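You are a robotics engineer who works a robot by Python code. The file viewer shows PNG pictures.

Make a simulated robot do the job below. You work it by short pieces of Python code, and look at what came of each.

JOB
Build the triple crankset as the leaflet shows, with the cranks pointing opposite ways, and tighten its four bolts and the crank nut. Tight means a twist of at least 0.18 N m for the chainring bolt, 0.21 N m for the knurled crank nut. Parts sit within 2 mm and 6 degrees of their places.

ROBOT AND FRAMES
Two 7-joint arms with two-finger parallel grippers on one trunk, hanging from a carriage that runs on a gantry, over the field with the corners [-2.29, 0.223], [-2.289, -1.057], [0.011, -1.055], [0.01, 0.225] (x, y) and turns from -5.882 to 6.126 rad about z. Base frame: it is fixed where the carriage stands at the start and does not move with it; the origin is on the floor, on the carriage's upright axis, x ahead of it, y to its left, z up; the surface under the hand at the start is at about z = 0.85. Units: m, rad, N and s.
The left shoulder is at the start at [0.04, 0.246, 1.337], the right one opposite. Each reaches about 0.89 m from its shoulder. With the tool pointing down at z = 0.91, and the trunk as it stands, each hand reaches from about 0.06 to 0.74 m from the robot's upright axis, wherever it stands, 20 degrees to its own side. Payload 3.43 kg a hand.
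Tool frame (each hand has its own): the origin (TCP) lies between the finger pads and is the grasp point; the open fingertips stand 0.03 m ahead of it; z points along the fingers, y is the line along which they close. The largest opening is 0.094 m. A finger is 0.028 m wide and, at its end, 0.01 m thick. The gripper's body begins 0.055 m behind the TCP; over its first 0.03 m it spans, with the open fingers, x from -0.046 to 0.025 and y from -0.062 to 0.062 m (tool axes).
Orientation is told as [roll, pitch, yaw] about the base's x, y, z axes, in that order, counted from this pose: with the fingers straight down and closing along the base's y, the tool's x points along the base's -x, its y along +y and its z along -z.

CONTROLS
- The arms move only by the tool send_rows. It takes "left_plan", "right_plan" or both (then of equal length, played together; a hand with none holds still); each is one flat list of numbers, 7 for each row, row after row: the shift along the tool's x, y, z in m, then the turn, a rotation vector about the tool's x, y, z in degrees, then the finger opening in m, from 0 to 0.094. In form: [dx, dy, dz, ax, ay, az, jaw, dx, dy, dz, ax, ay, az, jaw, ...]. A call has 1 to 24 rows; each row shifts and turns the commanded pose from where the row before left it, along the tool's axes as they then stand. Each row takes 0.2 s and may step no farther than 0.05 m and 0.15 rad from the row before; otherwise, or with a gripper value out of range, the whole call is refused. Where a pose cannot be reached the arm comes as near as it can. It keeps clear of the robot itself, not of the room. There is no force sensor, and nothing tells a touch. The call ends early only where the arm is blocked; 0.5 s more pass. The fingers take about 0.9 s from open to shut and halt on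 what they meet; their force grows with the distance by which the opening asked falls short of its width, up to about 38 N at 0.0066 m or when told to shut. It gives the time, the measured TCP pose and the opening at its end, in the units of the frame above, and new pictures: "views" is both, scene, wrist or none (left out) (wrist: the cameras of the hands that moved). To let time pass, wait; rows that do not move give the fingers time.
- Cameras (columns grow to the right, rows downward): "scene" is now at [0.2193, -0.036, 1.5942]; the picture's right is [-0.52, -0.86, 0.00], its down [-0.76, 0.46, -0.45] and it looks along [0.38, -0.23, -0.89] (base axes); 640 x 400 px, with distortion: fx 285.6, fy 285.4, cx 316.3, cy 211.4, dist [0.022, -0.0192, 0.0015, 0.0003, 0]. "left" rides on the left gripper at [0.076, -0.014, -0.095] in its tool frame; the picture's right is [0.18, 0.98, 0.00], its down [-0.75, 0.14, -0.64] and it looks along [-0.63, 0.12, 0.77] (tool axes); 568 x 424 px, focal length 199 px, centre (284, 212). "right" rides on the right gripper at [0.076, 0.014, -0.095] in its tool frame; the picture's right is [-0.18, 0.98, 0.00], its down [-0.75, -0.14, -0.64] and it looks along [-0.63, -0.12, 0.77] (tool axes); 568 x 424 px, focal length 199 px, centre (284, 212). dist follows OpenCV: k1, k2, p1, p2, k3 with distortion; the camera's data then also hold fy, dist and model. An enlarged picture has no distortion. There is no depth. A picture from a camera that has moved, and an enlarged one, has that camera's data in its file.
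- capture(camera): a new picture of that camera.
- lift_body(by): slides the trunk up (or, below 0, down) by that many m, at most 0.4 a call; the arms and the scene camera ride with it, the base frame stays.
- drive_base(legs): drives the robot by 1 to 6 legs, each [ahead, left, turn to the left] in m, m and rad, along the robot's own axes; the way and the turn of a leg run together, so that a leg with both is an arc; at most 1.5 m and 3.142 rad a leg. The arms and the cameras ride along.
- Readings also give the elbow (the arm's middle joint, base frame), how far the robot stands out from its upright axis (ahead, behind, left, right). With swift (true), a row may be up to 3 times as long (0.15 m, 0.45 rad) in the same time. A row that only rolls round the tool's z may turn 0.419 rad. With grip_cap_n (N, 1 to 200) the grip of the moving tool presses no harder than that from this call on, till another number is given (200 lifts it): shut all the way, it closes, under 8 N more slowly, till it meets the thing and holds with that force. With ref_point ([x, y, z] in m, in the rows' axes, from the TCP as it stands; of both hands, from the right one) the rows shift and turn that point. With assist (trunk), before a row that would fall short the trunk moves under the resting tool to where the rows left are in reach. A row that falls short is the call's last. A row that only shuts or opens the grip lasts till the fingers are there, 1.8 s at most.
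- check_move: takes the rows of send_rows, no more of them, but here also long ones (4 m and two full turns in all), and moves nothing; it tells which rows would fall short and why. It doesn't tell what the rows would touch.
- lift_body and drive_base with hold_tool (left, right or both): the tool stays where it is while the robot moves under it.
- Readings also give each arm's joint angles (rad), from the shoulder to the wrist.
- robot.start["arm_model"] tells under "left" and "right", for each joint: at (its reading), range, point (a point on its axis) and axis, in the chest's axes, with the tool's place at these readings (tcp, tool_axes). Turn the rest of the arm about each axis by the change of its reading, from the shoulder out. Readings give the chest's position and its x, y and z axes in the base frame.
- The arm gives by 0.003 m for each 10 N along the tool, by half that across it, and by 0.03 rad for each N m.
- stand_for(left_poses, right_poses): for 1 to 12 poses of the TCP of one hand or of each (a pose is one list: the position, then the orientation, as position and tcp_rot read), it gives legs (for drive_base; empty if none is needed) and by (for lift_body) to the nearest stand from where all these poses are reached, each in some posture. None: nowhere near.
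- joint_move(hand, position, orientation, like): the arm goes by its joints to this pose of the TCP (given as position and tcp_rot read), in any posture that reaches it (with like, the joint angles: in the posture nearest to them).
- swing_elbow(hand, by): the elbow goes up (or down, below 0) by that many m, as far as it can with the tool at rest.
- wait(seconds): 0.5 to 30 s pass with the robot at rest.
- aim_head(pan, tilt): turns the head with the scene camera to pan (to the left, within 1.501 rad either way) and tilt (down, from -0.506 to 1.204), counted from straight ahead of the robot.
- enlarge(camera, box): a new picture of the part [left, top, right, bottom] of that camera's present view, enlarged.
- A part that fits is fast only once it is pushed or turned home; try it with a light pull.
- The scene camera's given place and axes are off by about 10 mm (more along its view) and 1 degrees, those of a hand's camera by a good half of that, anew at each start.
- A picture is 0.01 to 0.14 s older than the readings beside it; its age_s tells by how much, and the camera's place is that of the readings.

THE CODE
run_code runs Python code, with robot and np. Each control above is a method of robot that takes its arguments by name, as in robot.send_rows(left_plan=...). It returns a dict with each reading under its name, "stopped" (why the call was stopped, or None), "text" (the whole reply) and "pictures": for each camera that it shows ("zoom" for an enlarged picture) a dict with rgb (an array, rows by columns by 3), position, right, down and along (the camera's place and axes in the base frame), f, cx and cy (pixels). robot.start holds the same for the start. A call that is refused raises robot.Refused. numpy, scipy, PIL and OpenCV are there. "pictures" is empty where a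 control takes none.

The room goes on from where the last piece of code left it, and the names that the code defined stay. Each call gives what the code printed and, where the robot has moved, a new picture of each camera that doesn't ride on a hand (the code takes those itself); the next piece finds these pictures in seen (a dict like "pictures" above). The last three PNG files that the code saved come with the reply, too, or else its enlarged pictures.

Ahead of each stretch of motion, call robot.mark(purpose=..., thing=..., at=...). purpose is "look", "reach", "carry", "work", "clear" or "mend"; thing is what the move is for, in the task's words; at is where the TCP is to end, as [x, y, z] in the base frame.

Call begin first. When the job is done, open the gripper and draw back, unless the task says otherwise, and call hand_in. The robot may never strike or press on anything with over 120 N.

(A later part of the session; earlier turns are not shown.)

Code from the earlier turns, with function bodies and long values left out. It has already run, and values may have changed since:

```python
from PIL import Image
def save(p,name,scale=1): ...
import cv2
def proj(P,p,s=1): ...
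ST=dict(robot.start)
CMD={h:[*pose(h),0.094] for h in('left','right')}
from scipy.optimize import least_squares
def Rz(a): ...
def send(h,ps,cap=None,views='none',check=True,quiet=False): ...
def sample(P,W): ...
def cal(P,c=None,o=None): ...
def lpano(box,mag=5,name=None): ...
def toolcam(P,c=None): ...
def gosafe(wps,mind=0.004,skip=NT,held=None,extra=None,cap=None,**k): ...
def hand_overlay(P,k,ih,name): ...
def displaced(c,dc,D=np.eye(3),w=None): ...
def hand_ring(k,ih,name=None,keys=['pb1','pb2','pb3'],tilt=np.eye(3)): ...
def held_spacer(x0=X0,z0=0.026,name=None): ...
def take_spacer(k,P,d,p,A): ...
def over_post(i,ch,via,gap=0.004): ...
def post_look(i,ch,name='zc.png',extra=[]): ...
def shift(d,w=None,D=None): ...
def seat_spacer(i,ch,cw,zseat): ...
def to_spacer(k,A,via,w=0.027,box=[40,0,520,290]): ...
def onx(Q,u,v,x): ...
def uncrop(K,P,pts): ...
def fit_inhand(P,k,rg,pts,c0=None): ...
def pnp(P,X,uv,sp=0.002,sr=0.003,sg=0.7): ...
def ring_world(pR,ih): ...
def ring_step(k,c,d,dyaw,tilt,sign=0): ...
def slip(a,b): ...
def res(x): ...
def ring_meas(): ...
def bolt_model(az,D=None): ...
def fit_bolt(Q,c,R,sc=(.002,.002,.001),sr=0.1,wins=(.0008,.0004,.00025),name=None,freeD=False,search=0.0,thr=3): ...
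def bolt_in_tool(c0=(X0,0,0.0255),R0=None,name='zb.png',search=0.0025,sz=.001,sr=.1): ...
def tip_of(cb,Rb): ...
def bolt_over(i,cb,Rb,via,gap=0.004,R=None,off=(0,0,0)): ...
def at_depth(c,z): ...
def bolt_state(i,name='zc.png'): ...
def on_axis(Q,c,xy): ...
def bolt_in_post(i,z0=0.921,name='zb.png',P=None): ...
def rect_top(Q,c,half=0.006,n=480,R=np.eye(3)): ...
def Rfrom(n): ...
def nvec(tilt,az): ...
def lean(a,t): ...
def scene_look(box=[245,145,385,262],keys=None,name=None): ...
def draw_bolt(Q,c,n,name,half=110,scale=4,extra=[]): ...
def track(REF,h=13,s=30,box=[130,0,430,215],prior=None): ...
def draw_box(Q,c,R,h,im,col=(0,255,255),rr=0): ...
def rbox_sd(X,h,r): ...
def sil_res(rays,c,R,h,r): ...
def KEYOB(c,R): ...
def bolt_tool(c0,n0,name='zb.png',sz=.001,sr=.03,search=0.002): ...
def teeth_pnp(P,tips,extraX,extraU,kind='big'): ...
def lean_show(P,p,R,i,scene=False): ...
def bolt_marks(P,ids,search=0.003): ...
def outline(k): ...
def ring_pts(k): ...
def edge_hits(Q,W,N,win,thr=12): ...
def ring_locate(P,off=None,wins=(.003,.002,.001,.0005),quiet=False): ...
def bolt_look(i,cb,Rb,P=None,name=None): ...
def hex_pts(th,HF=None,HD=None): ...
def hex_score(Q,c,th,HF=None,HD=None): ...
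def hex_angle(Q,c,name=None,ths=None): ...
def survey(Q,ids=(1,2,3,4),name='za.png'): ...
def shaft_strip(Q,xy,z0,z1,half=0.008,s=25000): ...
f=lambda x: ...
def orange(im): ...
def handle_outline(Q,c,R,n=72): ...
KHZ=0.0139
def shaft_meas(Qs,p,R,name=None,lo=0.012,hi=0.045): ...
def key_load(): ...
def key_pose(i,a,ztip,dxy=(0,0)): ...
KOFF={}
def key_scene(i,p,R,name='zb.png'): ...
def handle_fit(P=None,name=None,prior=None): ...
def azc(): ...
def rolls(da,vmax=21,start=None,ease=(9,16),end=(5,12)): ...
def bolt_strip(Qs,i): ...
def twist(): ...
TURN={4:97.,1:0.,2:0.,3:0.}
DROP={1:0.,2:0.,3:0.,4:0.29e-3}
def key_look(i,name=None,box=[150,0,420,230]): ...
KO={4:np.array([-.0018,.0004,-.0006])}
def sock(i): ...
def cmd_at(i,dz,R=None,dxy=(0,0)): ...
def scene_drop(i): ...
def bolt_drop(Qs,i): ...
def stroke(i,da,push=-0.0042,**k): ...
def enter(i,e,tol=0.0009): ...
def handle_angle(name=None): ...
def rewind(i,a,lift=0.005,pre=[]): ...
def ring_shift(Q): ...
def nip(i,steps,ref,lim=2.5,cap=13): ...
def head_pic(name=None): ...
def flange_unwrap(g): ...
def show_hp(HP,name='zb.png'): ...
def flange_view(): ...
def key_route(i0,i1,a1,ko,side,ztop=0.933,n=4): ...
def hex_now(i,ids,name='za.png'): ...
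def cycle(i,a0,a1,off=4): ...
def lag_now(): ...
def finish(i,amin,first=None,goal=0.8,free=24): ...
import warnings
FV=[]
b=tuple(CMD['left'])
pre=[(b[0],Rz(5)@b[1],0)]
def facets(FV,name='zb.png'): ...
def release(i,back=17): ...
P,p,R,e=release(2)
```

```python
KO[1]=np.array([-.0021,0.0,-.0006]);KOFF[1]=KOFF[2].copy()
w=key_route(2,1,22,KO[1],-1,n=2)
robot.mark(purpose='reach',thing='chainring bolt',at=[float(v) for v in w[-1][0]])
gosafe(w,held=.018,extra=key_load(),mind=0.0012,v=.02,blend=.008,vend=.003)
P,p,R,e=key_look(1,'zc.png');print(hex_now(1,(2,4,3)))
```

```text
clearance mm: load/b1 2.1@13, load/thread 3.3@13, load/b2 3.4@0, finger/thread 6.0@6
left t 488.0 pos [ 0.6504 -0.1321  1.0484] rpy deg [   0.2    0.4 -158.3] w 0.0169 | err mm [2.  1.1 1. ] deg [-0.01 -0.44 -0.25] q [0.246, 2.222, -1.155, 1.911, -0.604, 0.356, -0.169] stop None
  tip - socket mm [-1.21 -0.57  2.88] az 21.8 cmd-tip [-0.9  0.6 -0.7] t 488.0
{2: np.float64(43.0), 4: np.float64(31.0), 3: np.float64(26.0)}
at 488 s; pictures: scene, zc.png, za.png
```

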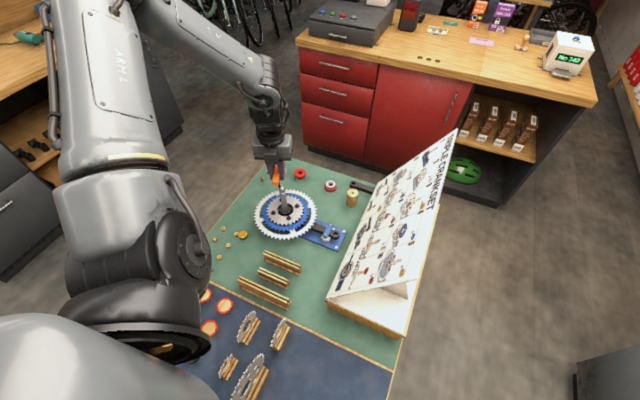

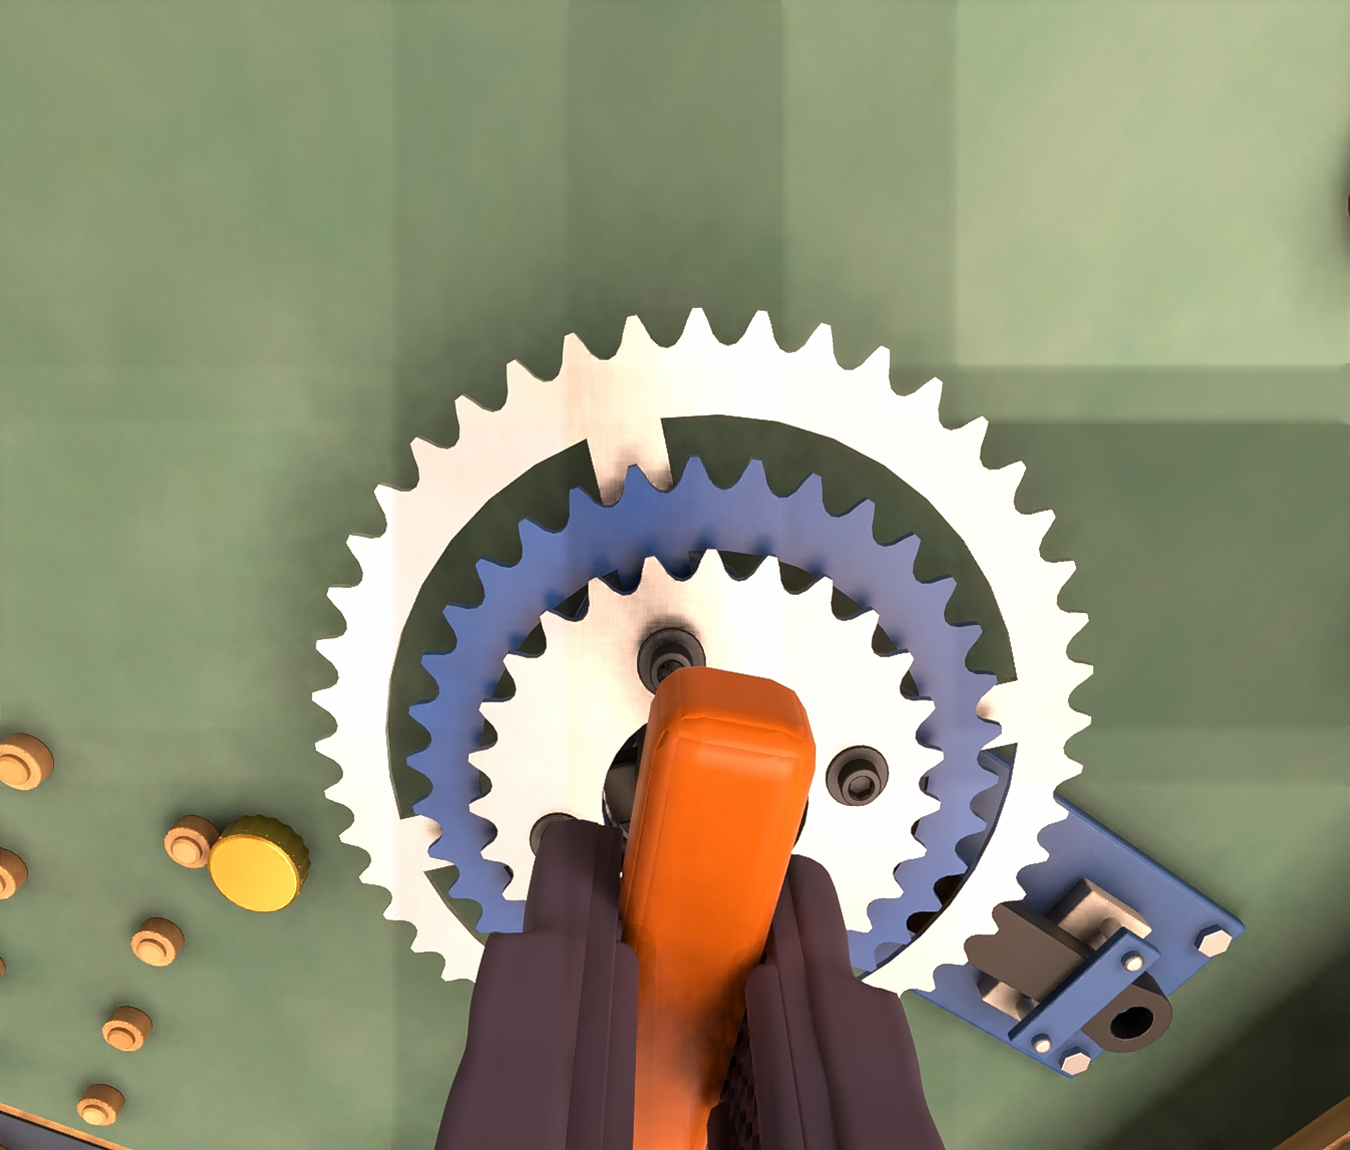

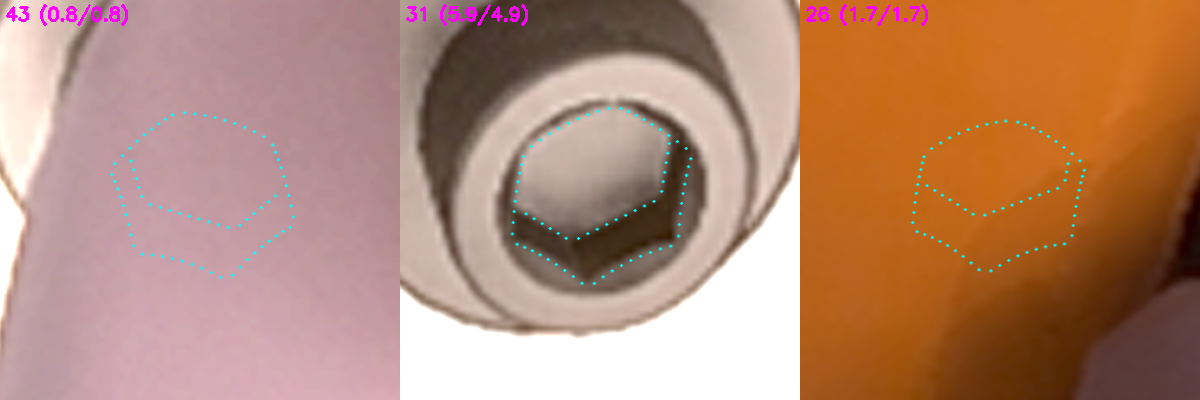

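```python
robot.mark(purpose='work',thing='chainring bolt',at=[float(v) for v in cmd_at(1,-.004)[0]])
P,p,R,e=enter(1,e)
P,p,R,e=stroke(1,127);save(P,'zc.png');print(hex_now(1,(2,4,3)))
```

```text
tip - socket mm [0.35 0.02 0.43] az 21.9 cmd-tip [-1.5  0.4 -0.2] t 488.6
  tip - socket mm [ 0.08  0.   -0.88] az 21.9 cmd-tip [-1.3  0.4 -3.7] t 489.6
Traceback (most recent call last):
  File "code207", line 2, in <module>
    P,p,R,e=enter(1,e)
            ~~~~~^^^^^
  File "code151", line 7, in enter
    assert e[2]<-0.0022,'not in'
           ^^^^^^^^^^^^
AssertionError: not in
at 490 s; pictures: scene, 3877_zoom.png, 3878_zoom.png, 3879_zoom.png
```

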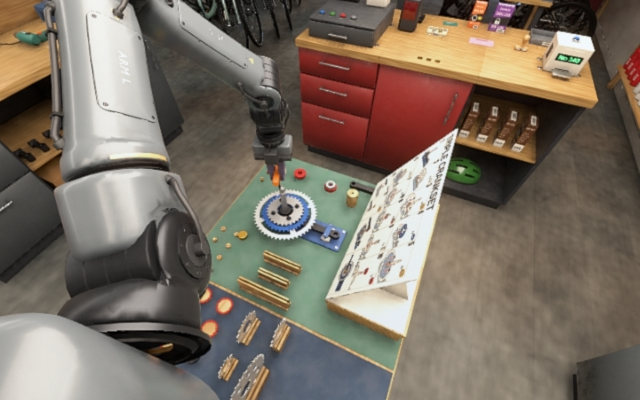

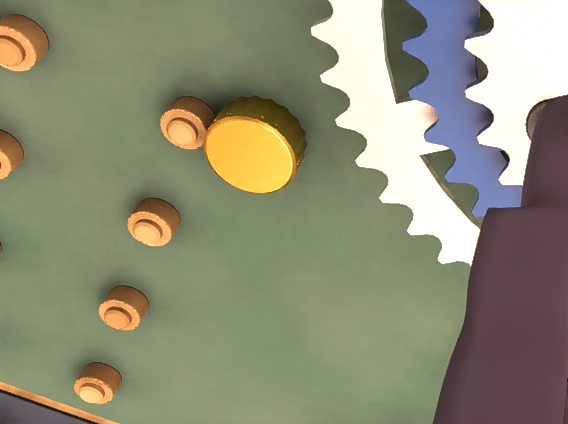

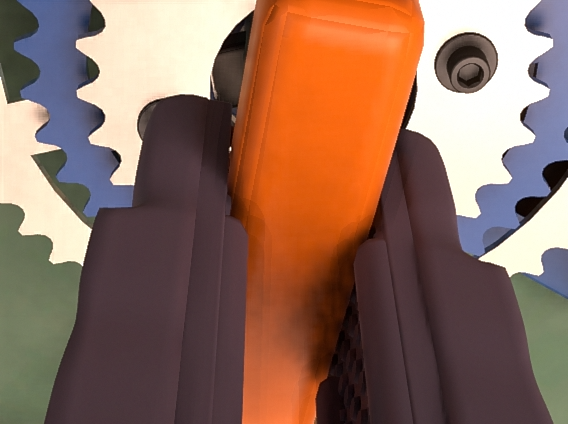

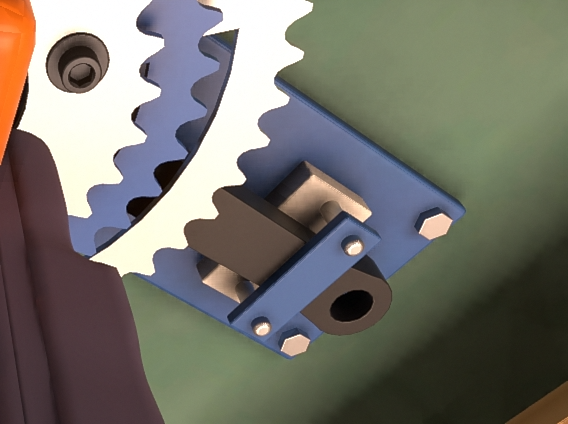

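```python
P,p,R,e=stroke(1,127,vmax=16);save(P,'zc.png');print(hex_now(1,(2,4,3)))
```

```text
tip - socket mm [ 0.13 -0.2  -0.64] az -105.0 cmd-tip [-1.4  0.7 -3.6] t 492.0
   bolt 1 turned 127 expected drop 0.35 scene None twist -0.29 w 0.0169
{2: np.float64(50.0), 4: np.float64(30.0), 3: np.float64(19.0)}
at 492 s; pictures: scene, zc.png, za.png
```

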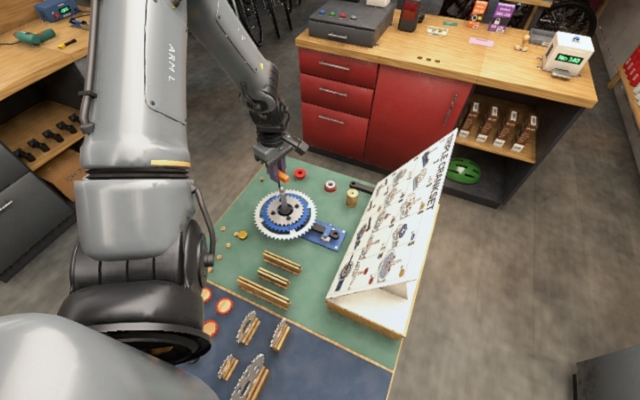

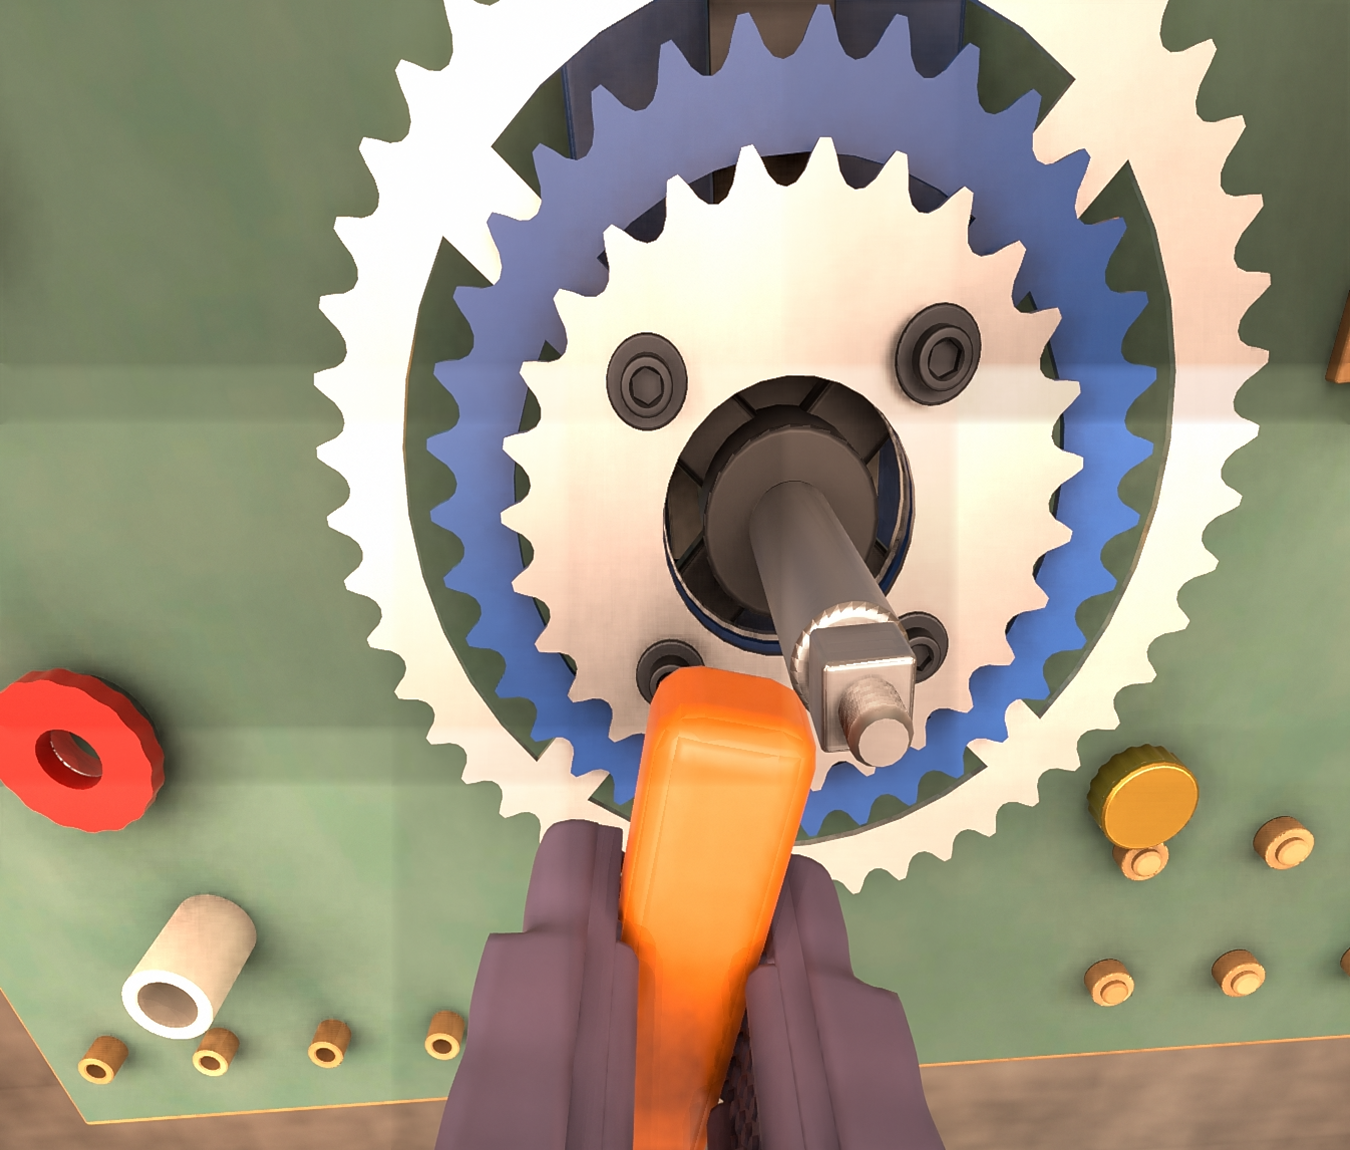

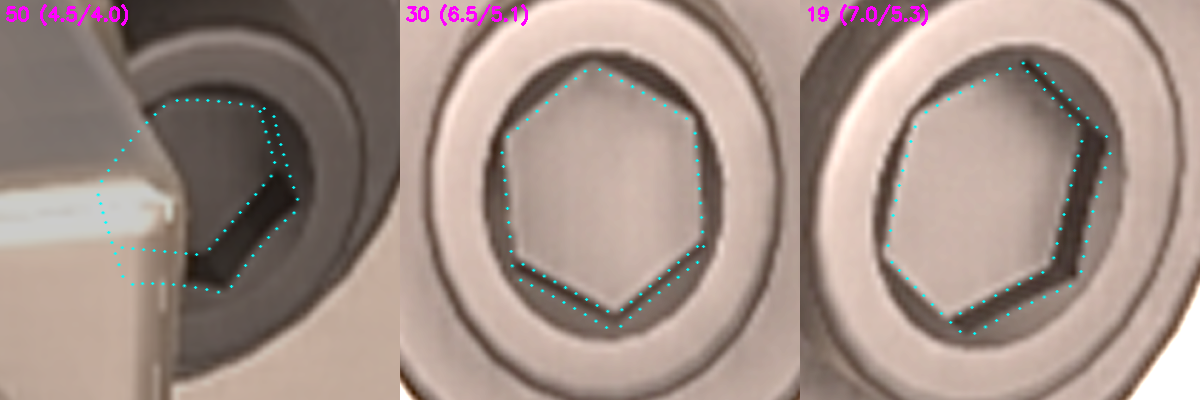

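```python
DROP[1]=.0002
P,p,R,e=rewind(1,21,lift=.0095)
def socket_view(i,name='za.png'):
    P=lpano([250,110,320,165],6);P['off']=KOFF[i].copy();Q=cal(P);c=sock(i)+[0,0,.0008]
    u=np.arange(-.009,.009,.00002);X=np.stack(np.broadcast_arrays(c[0]-u[:,None],c[1]-u[None,:],c[2]-.0005),-1);g=np.clip(255*(np.clip(sample(Q,X),0,255)/100.)**.8,0,255).astype(np.uint8)
    for a in range(0,360,10): cv2.circle(g,(int(450-200*np.sin(np.radians(a))),int(450-200*np.cos(np.radians(a)))),2 if a%30 else 4,(0,255,255),-1)
    Image.fromarray(g).save(name);return Q
Q=socket_view(1)
```

```text
tip - socket mm [-0.16 -0.16  5.2 ] az 20.8 cmd-tip [-1.1  0.6 -0.1] t 494.5
at 494 s; pictures: scene, za.png
```

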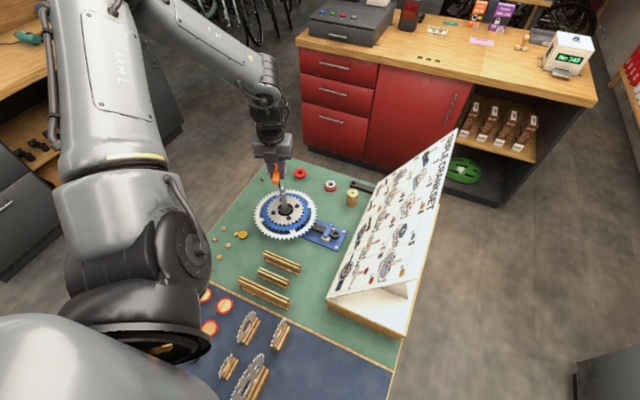

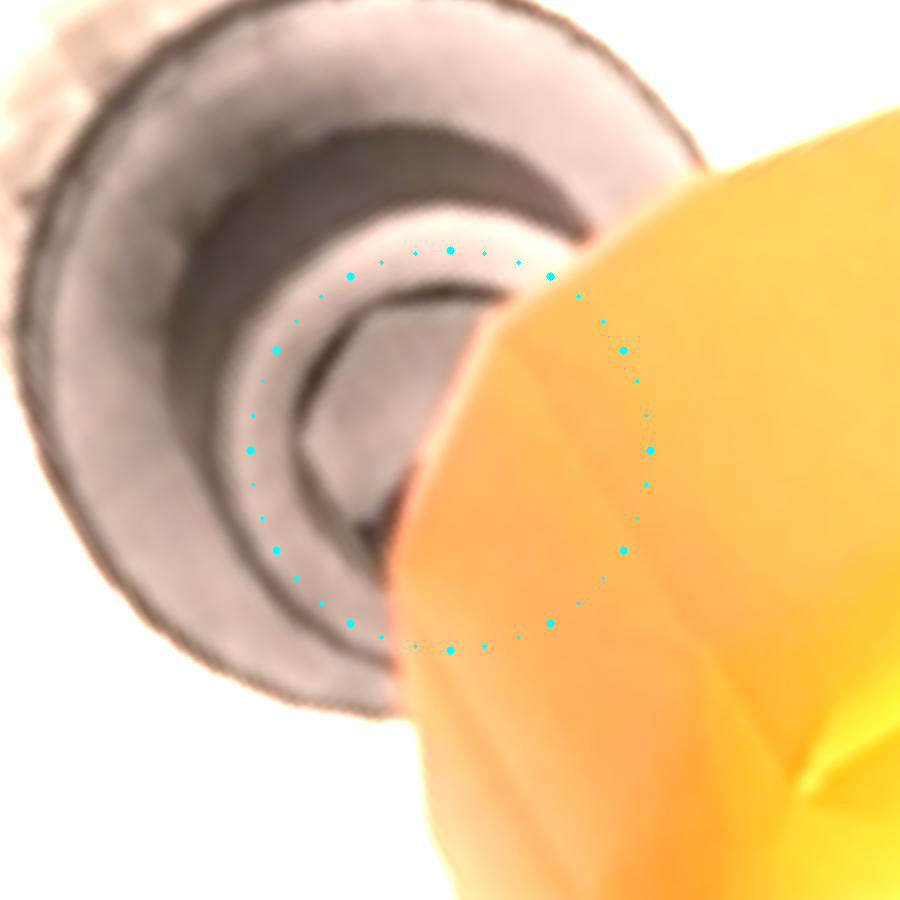

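```python
q=cmd_at(1,.002);rl=rolls(-24-azc(),start=q)
send('left',[q]+rl,quiet=True);P,p,R,e=key_look(1)
P,p,R,e=enter(1,e);TURN[1]=113-10
P,p,R,e=stroke(1,81)
```

```text
tip - socket mm [-0.04  0.59  2.78] az -23.9 cmd-tip [-1.2 -0.1 -1.4] t 495.9
  tip - socket mm [ 0.1  -0.07 -3.38] az -23.8 cmd-tip [-1.3  0.3 -1.2] t 497.0
  tip - socket mm [ 0.04 -0.16 -3.25] az -105.3 cmd-tip [-1.3  0.4 -1.1] t 498.6
   bolt 1 turned 184 expected drop 0.43 scene None twist -0.34 w 0.0169
at 499 s; pictures: scene, 3947_zoom.png, 3948_zoom.png, 3949_zoom.png
```

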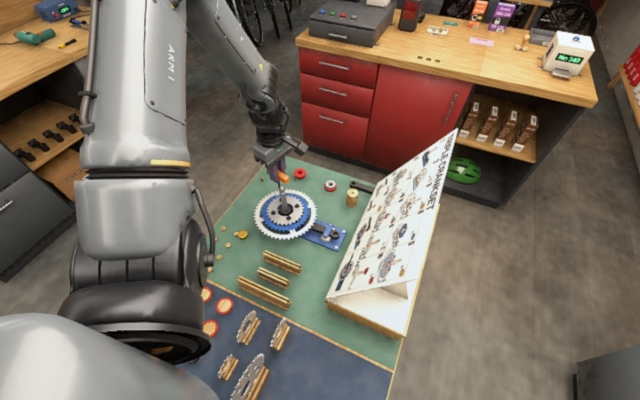

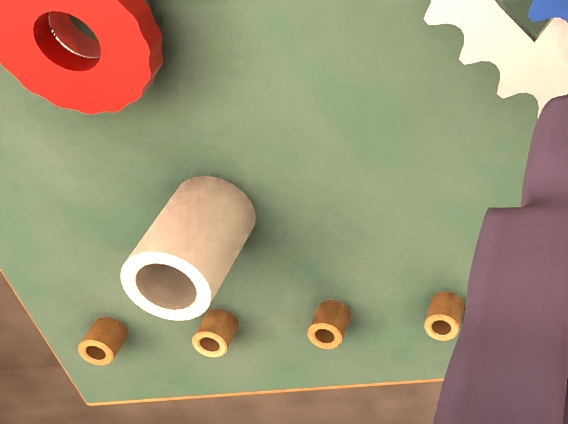

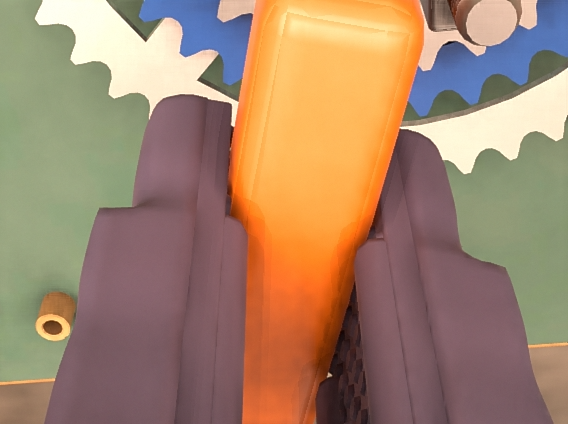

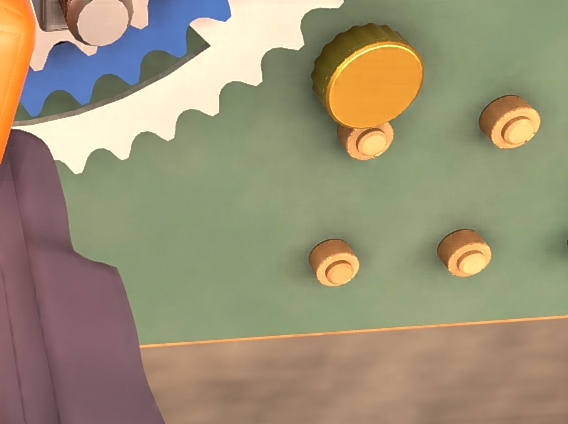

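```python
TURN[1]=192;DROP[1]=.0005
def cycle(i,a0,a1,off=4):
    P,p,R,e=rewind(i,a0+off,lift=.0058);P,p,R,e=enter(i,e);TURN[i]-=off;DROP[i]-=off/360*.001;out=stroke(i,a0+off-a1)
    L=lag_now();print('   lag %.2f'%L);assert abs(twist())<0.8 and L<.3,'twist';return out
for k in range(5): P,p,R,e=cycle(1,15,-105)
```

```text
tip - socket mm [-0.53  0.04  1.67] az 19.0 cmd-tip [-0.7  0.2 -0.2] t 501.2
  tip - socket mm [ 0.03 -0.19 -3.34] az 18.8 cmd-tip [-1.1  0.4 -1.3] t 502.1
  tip - socket mm [-0.04 -0.17 -3.25] az -105.3 cmd-tip [-1.   0.4 -1. ] t 504.2
   bolt 1 turned 312 expected drop 0.83 scene None twist -0.34 w 0.0169
   lag 0.31
Traceback (most recent call last):
  File "code211", line 5, in <module>
    for k in range(5): P,p,R,e=cycle(1,15,-105)
                               ~~~~~^^^^^^^^^^^
  File "code211", line 4, in cycle
    L=lag_now();print('   lag %.2f'%L);assert abs(twist())<0.8 and L<.3,'twist';return out
                                              ^^^^^^^^^^^^^^^^^^^^^^^^^
AssertionError: twist
at 504 s; pictures: scene, za.png
```

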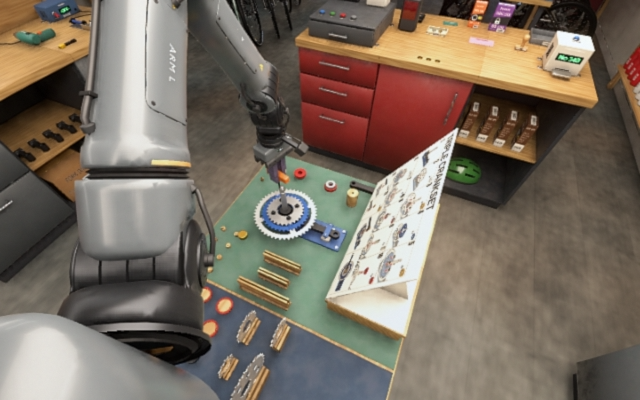

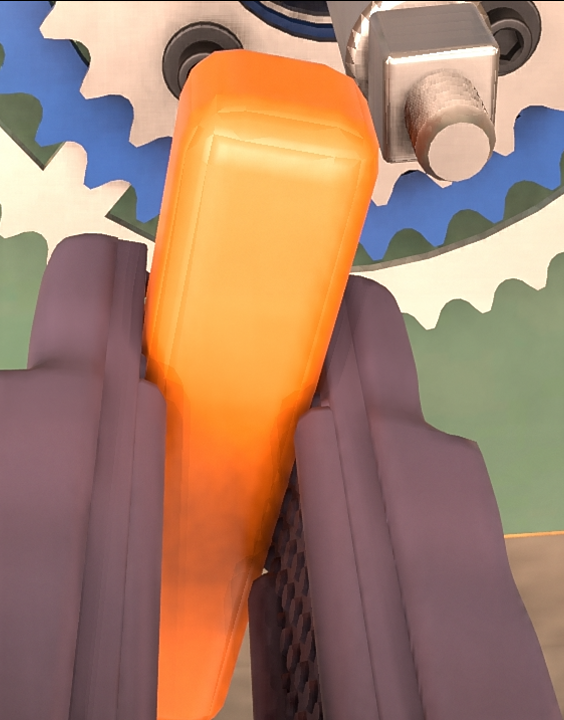

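```python
def handle_angle(name=None,dbg=False):
    G=lpano([250,125,344,245],6);Q=toolcam(G);im=Q['rgb'].astype(np.float32);m=cv2.GaussianBlur(im[...,0]-im[...,2],(0,0),.8);out=[]
    for xs,sy,z in((np.arange(.022,.034,.0005),1,KHZ-.0055),(np.arange(.022,.034,.0005),-1,KHZ+.0035)):
        ys=[]
        for x_ in xs:
            y=np.linspace(.004,.016,241)*sy;uv=proj(Q,np.stack([x_+0*y,y,z+0*y],1)).astype(np.float32);v=cv2.remap(m,uv[None,:,0],uv[None,:,1],cv2.INTER_LINEAR)[0]
            g=v[:-6]-v[6:];k=g.argmax();lo,hi=max(k-4,0),min(k+5,len(g));ww=np.clip(g[lo:hi]-.6*g[k],0,None);ys.append(np.interp((ww@np.arange(lo,hi))/ww.sum()+3,np.arange(241),y))
        out.append(np.mean(np.sort(ys)[6:-6]))
    if name: Image.fromarray(Q['rgb']).save(name)
    if dbg: print(np.array(out)*1000)
    return np.degrees(np.mean(out)/.028)
print([handle_angle(dbg=True) for k in range(2)])
```

```text
[ 8.6231 -9.2871]
[ 8.6251 -9.2972]
[np.float64(-0.679388579210654), np.float64(-0.6876199182538484)]
at 504 s; pictures: 3987_zoom.png, 3988_zoom.png, 3989_zoom.png
```

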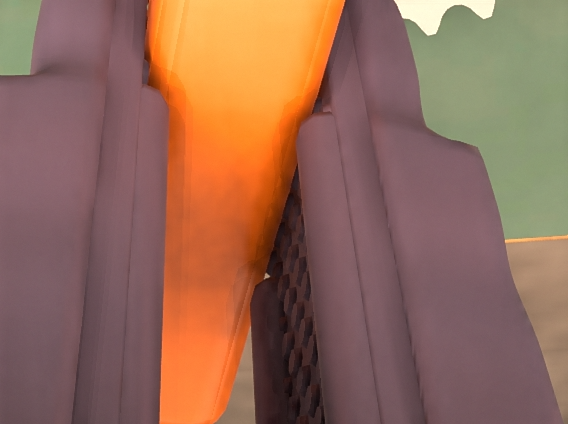

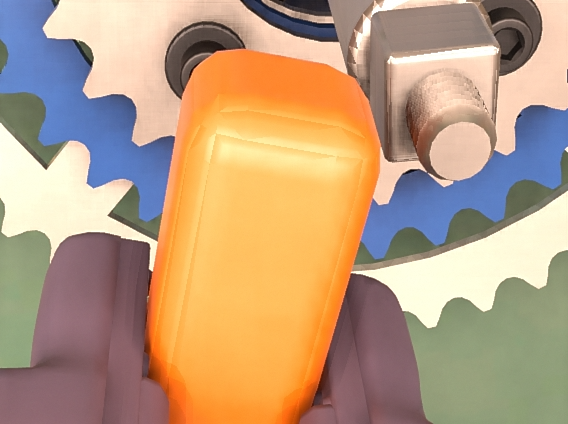

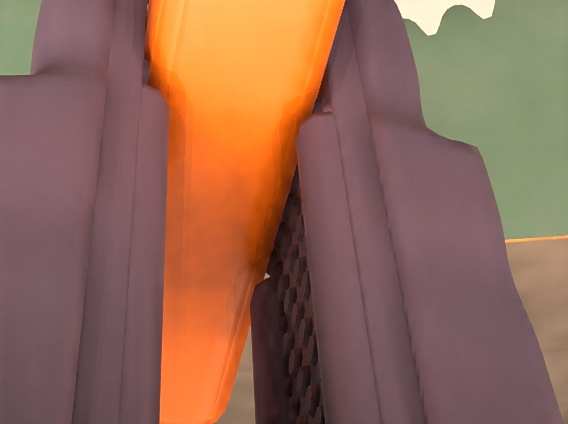

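```python
def cycle(i,a0,a1,off=4):
    P,p,R,e=rewind(i,a0+off,lift=.0058);h0=handle_angle();P,p,R,e=enter(i,e);TURN[i]-=off;DROP[i]-=off/360*.001;out=stroke(i,a0+off-a1)
    h1=handle_angle('za.png');print('   handle free %.2f loaded %.2f'%(h0,h1));assert abs(twist())<0.8 and h0-h1<.45,'twist';return out
for k in range(5): P,p,R,e=cycle(1,15,-105)
```

```text
tip - socket mm [0.31 0.19 1.31] az 18.9 cmd-tip [-1.4  0.   0.2] t 506.7
  tip - socket mm [ 0.21 -0.07 -3.36] az 18.9 cmd-tip [-1.4  0.2 -1.2] t 507.6
  tip - socket mm [-0.06 -0.14 -3.16] az -105.1 cmd-tip [-1.1  0.3 -1.1] t 509.6
   bolt 1 turned 432 expected drop 1.17 scene None twist -0.34 w 0.0169
   handle free -0.67 loaded -0.69
  tip - socket mm [ 0.46 -0.49  1.35] az 18.9 cmd-tip [-1.6  0.6  0.2] t 512.1
  tip - socket mm [ 0.22 -0.12 -3.35] az 18.8 cmd-tip [-1.5  0.4 -1.3] t 513.0
  tip - socket mm [-0.09 -0.11 -3.15] az -105.2 cmd-tip [-1.2  0.4 -1.1] t 515.1
   bolt 1 turned 552 expected drop 1.50 scene None twist -0.23 w 0.0169
   handle free -0.66 loaded -0.71
  tip - socket mm [0.47 0.03 2.29] az 19.0 cmd-tip [-1.8  0.3 -0.8] t 517.6
  tip - socket mm [ 0.19 -0.29 -3.38] az 18.8 cmd-tip [-1.7  0.6 -1.2] t 518.5
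  tip - socket mm [-0.13 -0.12 -3.23] az -105.0 cmd-tip [-1.4  0.4 -1. ] t 520.5
   bolt 1 turned 672 expected drop 1.83 scene None twist 0.00 w 0.0169
   handle free -0.67 loaded -0.70
  tip - socket mm [-0.56 -0.4   1.37] az 18.9 cmd-tip [-0.9  0.7  0.2] t 523.1
  tip - socket mm [ 0.11 -0.22 -3.37] az 18.9 cmd-tip [-1.4  0.7 -1.2] t 523.9
  tip - socket mm [-0.12 -0.11 -3.23] az -105.3 cmd-tip [-1.2  0.6 -1. ] t 525.9
   bolt 1 turned 792 expected drop 2.17 scene None twist -0.34 w 0.0169
   handle free -0.68 loaded -0.72
  tip - socket mm [ 0.32 -0.09  1.89] az 18.8 cmd-tip [-1.6  0.6 -0.4] t 528.5
  tip - socket mm [ 0.24 -0.17 -3.32] az 18.9 cmd-tip [-1.7  0.7 -1.3] t 529.5
  tip - socket mm [-0.15 -0.08 -3.12] az -105.3 cmd-tip [-1.3  0.6 -1.1] t 531.6
   bolt 1 turned 912 expected drop 2.50 scene None twist -0.29 w 0.0169
   handle free -0.68 loaded -0.71
at 532 s; pictures: scene, za.png
```

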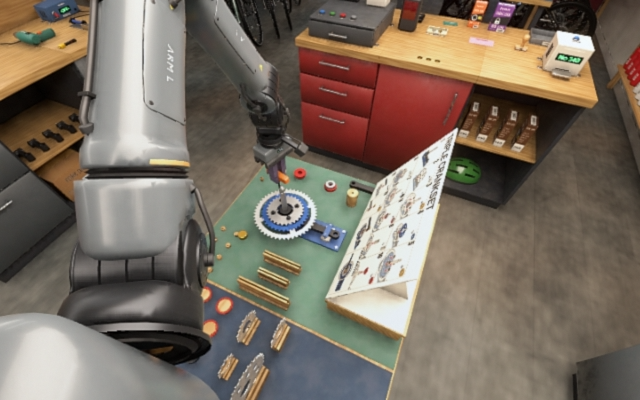

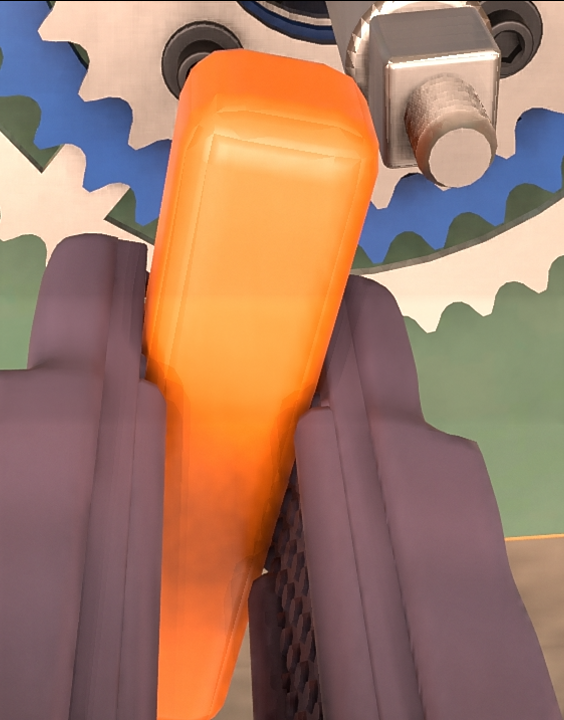

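```python
HA0=-0.67
for k in range(4): P,p,R,e=cycle(1,15,-105)
```

```text
tip - socket mm [ 0.57 -0.26  1.92] az 18.8 cmd-tip [-2.   0.8 -0.4] t 534.2
  tip - socket mm [ 0.14 -0.18 -3.3 ] az 18.8 cmd-tip [-1.7  0.8 -1.3] t 535.2
  tip - socket mm [-0.18 -0.06 -3.14] az -105.3 cmd-tip [-1.4  0.6 -1.1] t 537.2
   bolt 1 turned 1032 expected drop 2.83 scene None twist -0.29 w 0.0169
   handle free -0.68 loaded -0.73
  tip - socket mm [ 0.61 -0.07  2.38] az 18.9 cmd-tip [-2.2  0.7 -0.8] t 539.8
  tip - socket mm [ 0.09 -0.3  -3.28] az 18.9 cmd-tip [-1.9  0.9 -1.3] t 540.9
  tip - socket mm [-0.21 -0.09 -3.18] az -105.3 cmd-tip [-1.6  0.7 -1.1] t 542.9
   bolt 1 turned 1152 expected drop 3.17 scene None twist -0.40 w 0.0169
   handle free -0.69 loaded -0.73
  tip - socket mm [-0.29  0.26  2.37] az 19.0 cmd-tip [-1.5  0.4 -0.8] t 545.4
  tip - socket mm [ 0.08 -0.3  -3.32] az 18.8 cmd-tip [-1.8  0.8 -1.3] t 546.3
  tip - socket mm [-0.2  -0.07 -3.2 ] az -105.2 cmd-tip [-1.5  0.6 -1.1] t 548.3
   bolt 1 turned 1272 expected drop 3.50 scene None twist -0.34 w 0.0169
   handle free -0.69 loaded -0.73
  tip - socket mm [-0.23  0.6   2.58] az 18.9 cmd-tip [-1.5 -0.1 -1. ] t 550.8
  tip - socket mm [ 0.07 -0.41 -3.24] az 18.9 cmd-tip [-1.7  0.7 -1.4] t 551.7
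  tip - socket mm [-0.22 -0.08 -3.15] az -105.1 cmd-tip [-1.4  0.4 -1.1] t 553.8
   bolt 1 turned 1392 expected drop 3.83 scene None twist -0.06 w 0.0169
   handle free -0.69 loaded -0.73
at 554 s; pictures: scene, za.png
```

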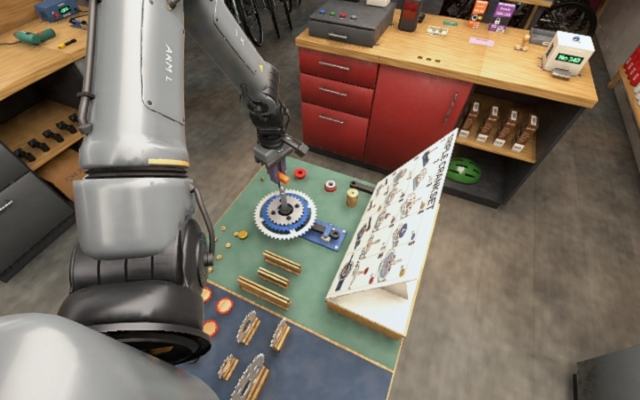

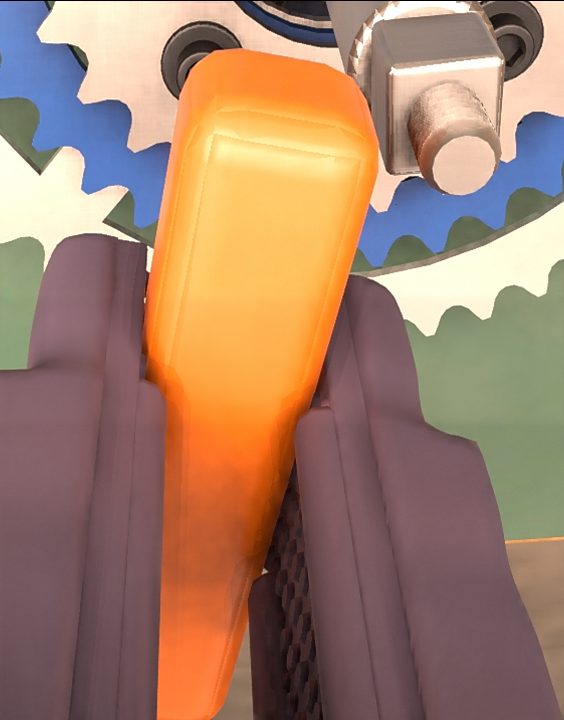

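```python
FV=[];DROP[1]=.00383
P,p,R,e=rewind(1,19,lift=.0058);P,p,R,e=enter(1,e);TURN[1]-=4
print(finish(1,-105,first=70,free=18));P,p,R,e=key_look(1);facets(FV)
```

```text
tip - socket mm [-0.46  0.48  2.61] az 19.0 cmd-tip [-1.2 -0.2 -1.1] t 556.3
  tip - socket mm [ 0.09 -0.39 -3.33] az 18.8 cmd-tip [-1.6  0.5 -1.3] t 557.2
   az -51 turned 1458 lag 0.66 wrist -0.08 w 0.0173 None
   az -58 turned 1465 lag 1.20 wrist 0.33 w 0.0173 None
True
  tip - socket mm [-0.16 -0.31 -3.18] az -57.6 cmd-tip [-1.3  0.4 -1.4] t 559.4
at 559 s; pictures: scene, za.png, zb.png
```

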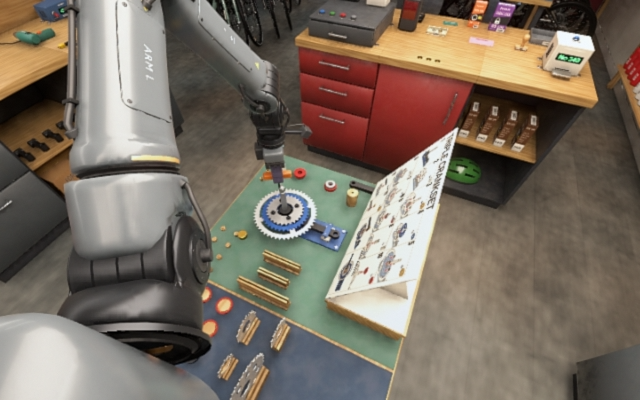

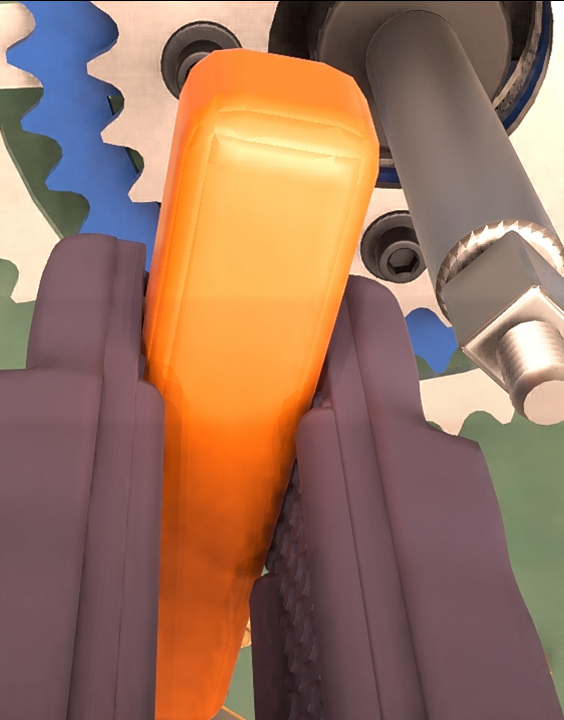

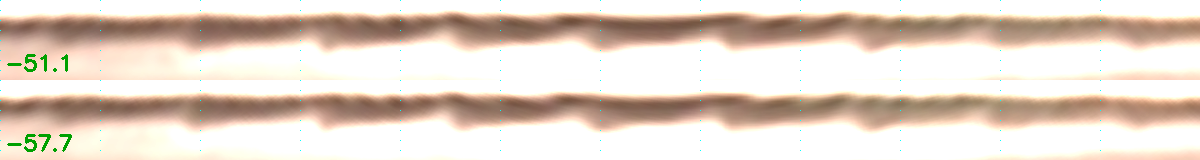

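```python
print(handle_angle(dbg=True))
G=lpano([250,125,344,245],6);Q=toolcam(G);im=Q['rgb'].copy()
for sy,z in((1,KHZ-.0055),(-1,KHZ+.0035)):
    y=np.linspace(.004,.016,25)*sy;W=np.stack([.028+0*y,y,z+0*y],1);print(sample(Q,W[None])[0].round().astype(int).T)
    for x_ in(.022,.028,.034):
        for uv in proj(Q,np.stack([x_+0*y,y,z+0*y],1)): cv2.circle(im,tuple(uv.round().astype(int)),1,(0,0,255),-1)
Image.fromarray(im).save('za.png')
```

```text
[  8.596  -10.4232]
-1.8695012512214129
[[254 254 255 254 254 254 252 254 254 246  64  81  56  53  39 110 107  84  86  71  43 109 150 135 129]
 [191 192 194 197 200 195 188 181 167 155  43  63  40  39  26  93  89  69  72  58  33  92 130 119 114]
 [ 98  99 102 108 111 105  95  85  67  82  35  57  36  35  23  85  82  64  66  53  29  85 117 109 108]]
[[255 254 254 251 254 255 254 254 254 236 237 250 245 246 240 163  66  33  56  65  71  73  74  75  77]
 [190 188 182 175 177 159 148 135 128 117 139 208 205 204 200 140  70  41  72  83  90  92  96  99 101]
 [ 98  94  88  78  80  55  42  28  32  62  91 182 179 179 175 126  52  48 112 127 138 143 150 155 158]]
at 559 s; pictures: za.png
```

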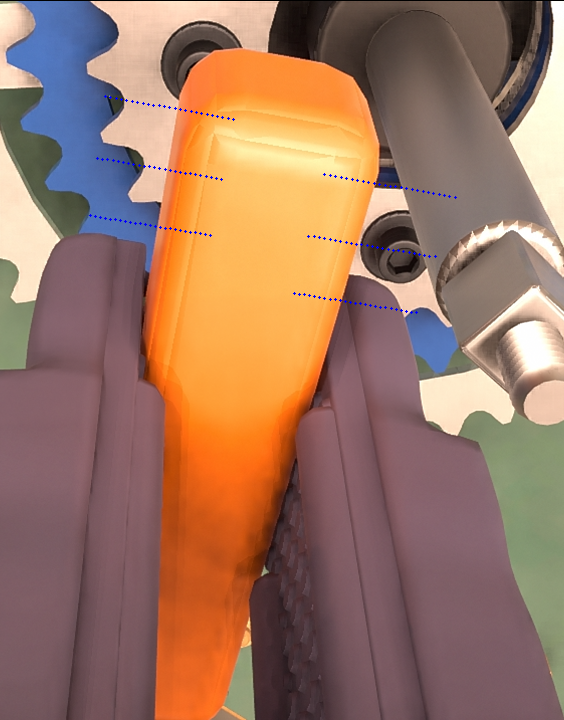

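```python
def handle_angle(name=None,dbg=False):
    G=lpano([250,125,344,245],6);Q=toolcam(G);im=Q['rgb'].astype(np.float32);m=cv2.GaussianBlur(im[...,0]-im[...,2],(0,0),.8);out=[]
    for xs,sy,z in((np.arange(.022,.034,.0005),1,KHZ-.0055),(np.arange(.022,.034,.0005),-1,KHZ+.0035)):
        ys=[]
        for x_ in xs:
            y=np.linspace(.004,.016,241)*sy;uv=proj(Q,np.stack([x_+0*y,y,z+0*y],1)).astype(np.float32);v=cv2.remap(m,uv[None,:,0],uv[None,:,1],cv2.INTER_LINEAR)[0]
            g=v[:-6]-v[6:];k0=np.argmax(v[10:]<max(80,.5*v[:60].max()))+10;a_=max(k0-3-10,0);k=a_+g[a_:k0-3+11].argmax();lo,hi=max(k-4,0),min(k+5,len(g));ww=np.clip(g[lo:hi]-.6*g[k],1e-6,None);ys.append(np.interp((ww@np.arange(lo,hi))/ww.sum()+3,np.arange(241),y))
        out.append(np.mean(np.sort(ys)[6:-6]))
    if name: Image.fromarray(Q['rgb']).save(name)
    if dbg or abs(out[0]-out[1]-.0179)>.0003: print('   edges',np.array(out)*1000)
    return np.degrees(np.mean(out)/.028)
print(handle_angle(dbg=True))
if abs(lag_now())<.3:
    print(finish(1,-105,free=16));P,p,R,e=key_look(1);facets(FV)
```

```text
edges [ 8.598  -9.2661]
-0.6835036240236221
   az -74 turned 1481 lag 0.07 wrist 0.11 w 0.0173 None
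   az -90 turned 1497 lag 0.11 wrist 0.18 w 0.0173 None
   az -105 turned 1512 lag 0.12 wrist 0.57 w 0.0173 None
False
  tip - socket mm [-0.27 -0.04 -3.07] az -104.1 cmd-tip [-1.2  0.2 -1.4] t 562.3
at 562 s; pictures: scene, za.png, zb.png
```

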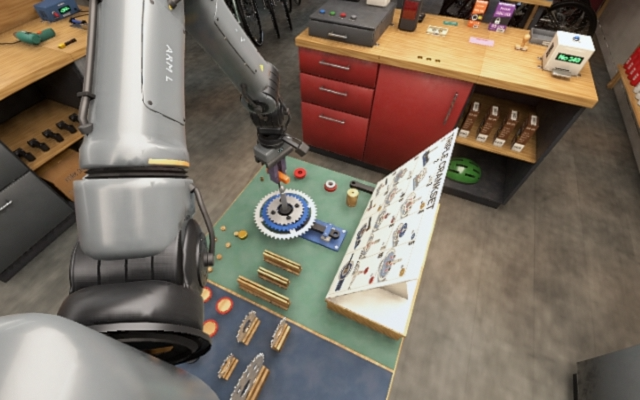

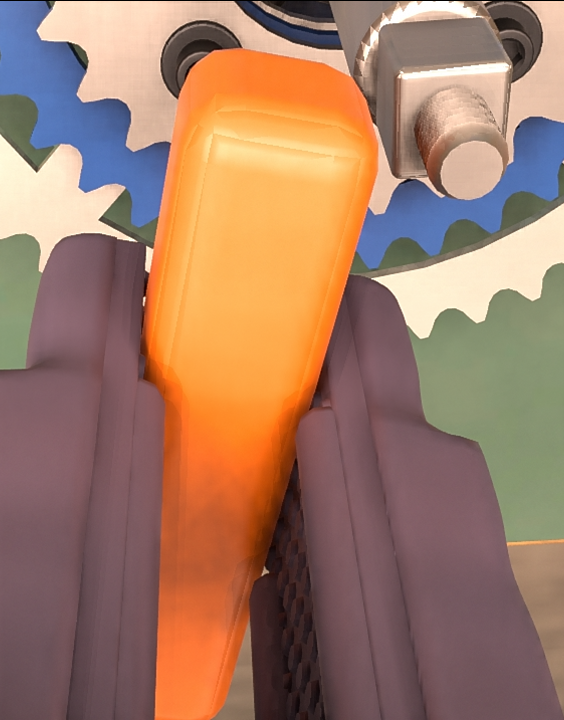

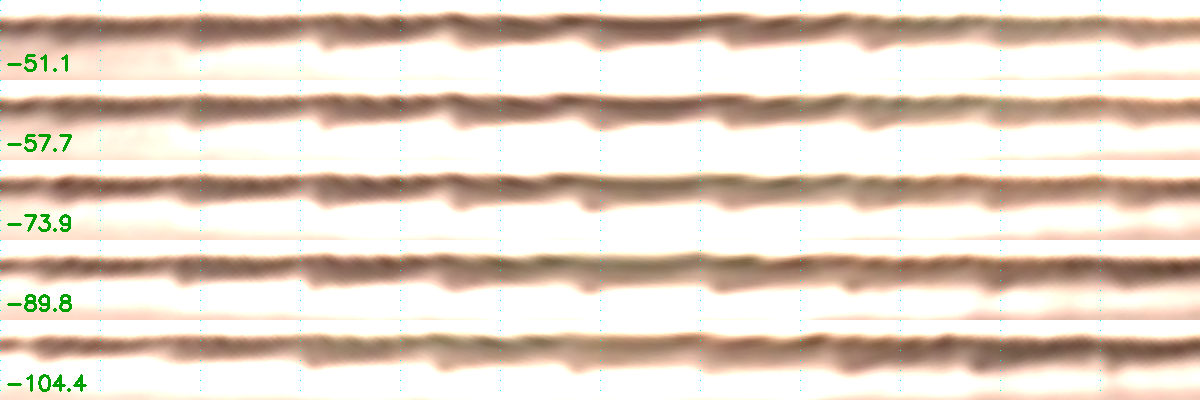

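```python
done=finish(1,-112,free=7);print(done);P,p,R,e=key_look(1);facets(FV[-3:])
```

```text
az -112 turned 1519 lag 0.15 wrist 0.53 w 0.0173 None
False
  tip - socket mm [-0.25  0.01 -3.1 ] az -111.3 cmd-tip [-1.2  0.1 -1.4] t 562.9
at 563 s; pictures: scene, za.png, zb.png
```

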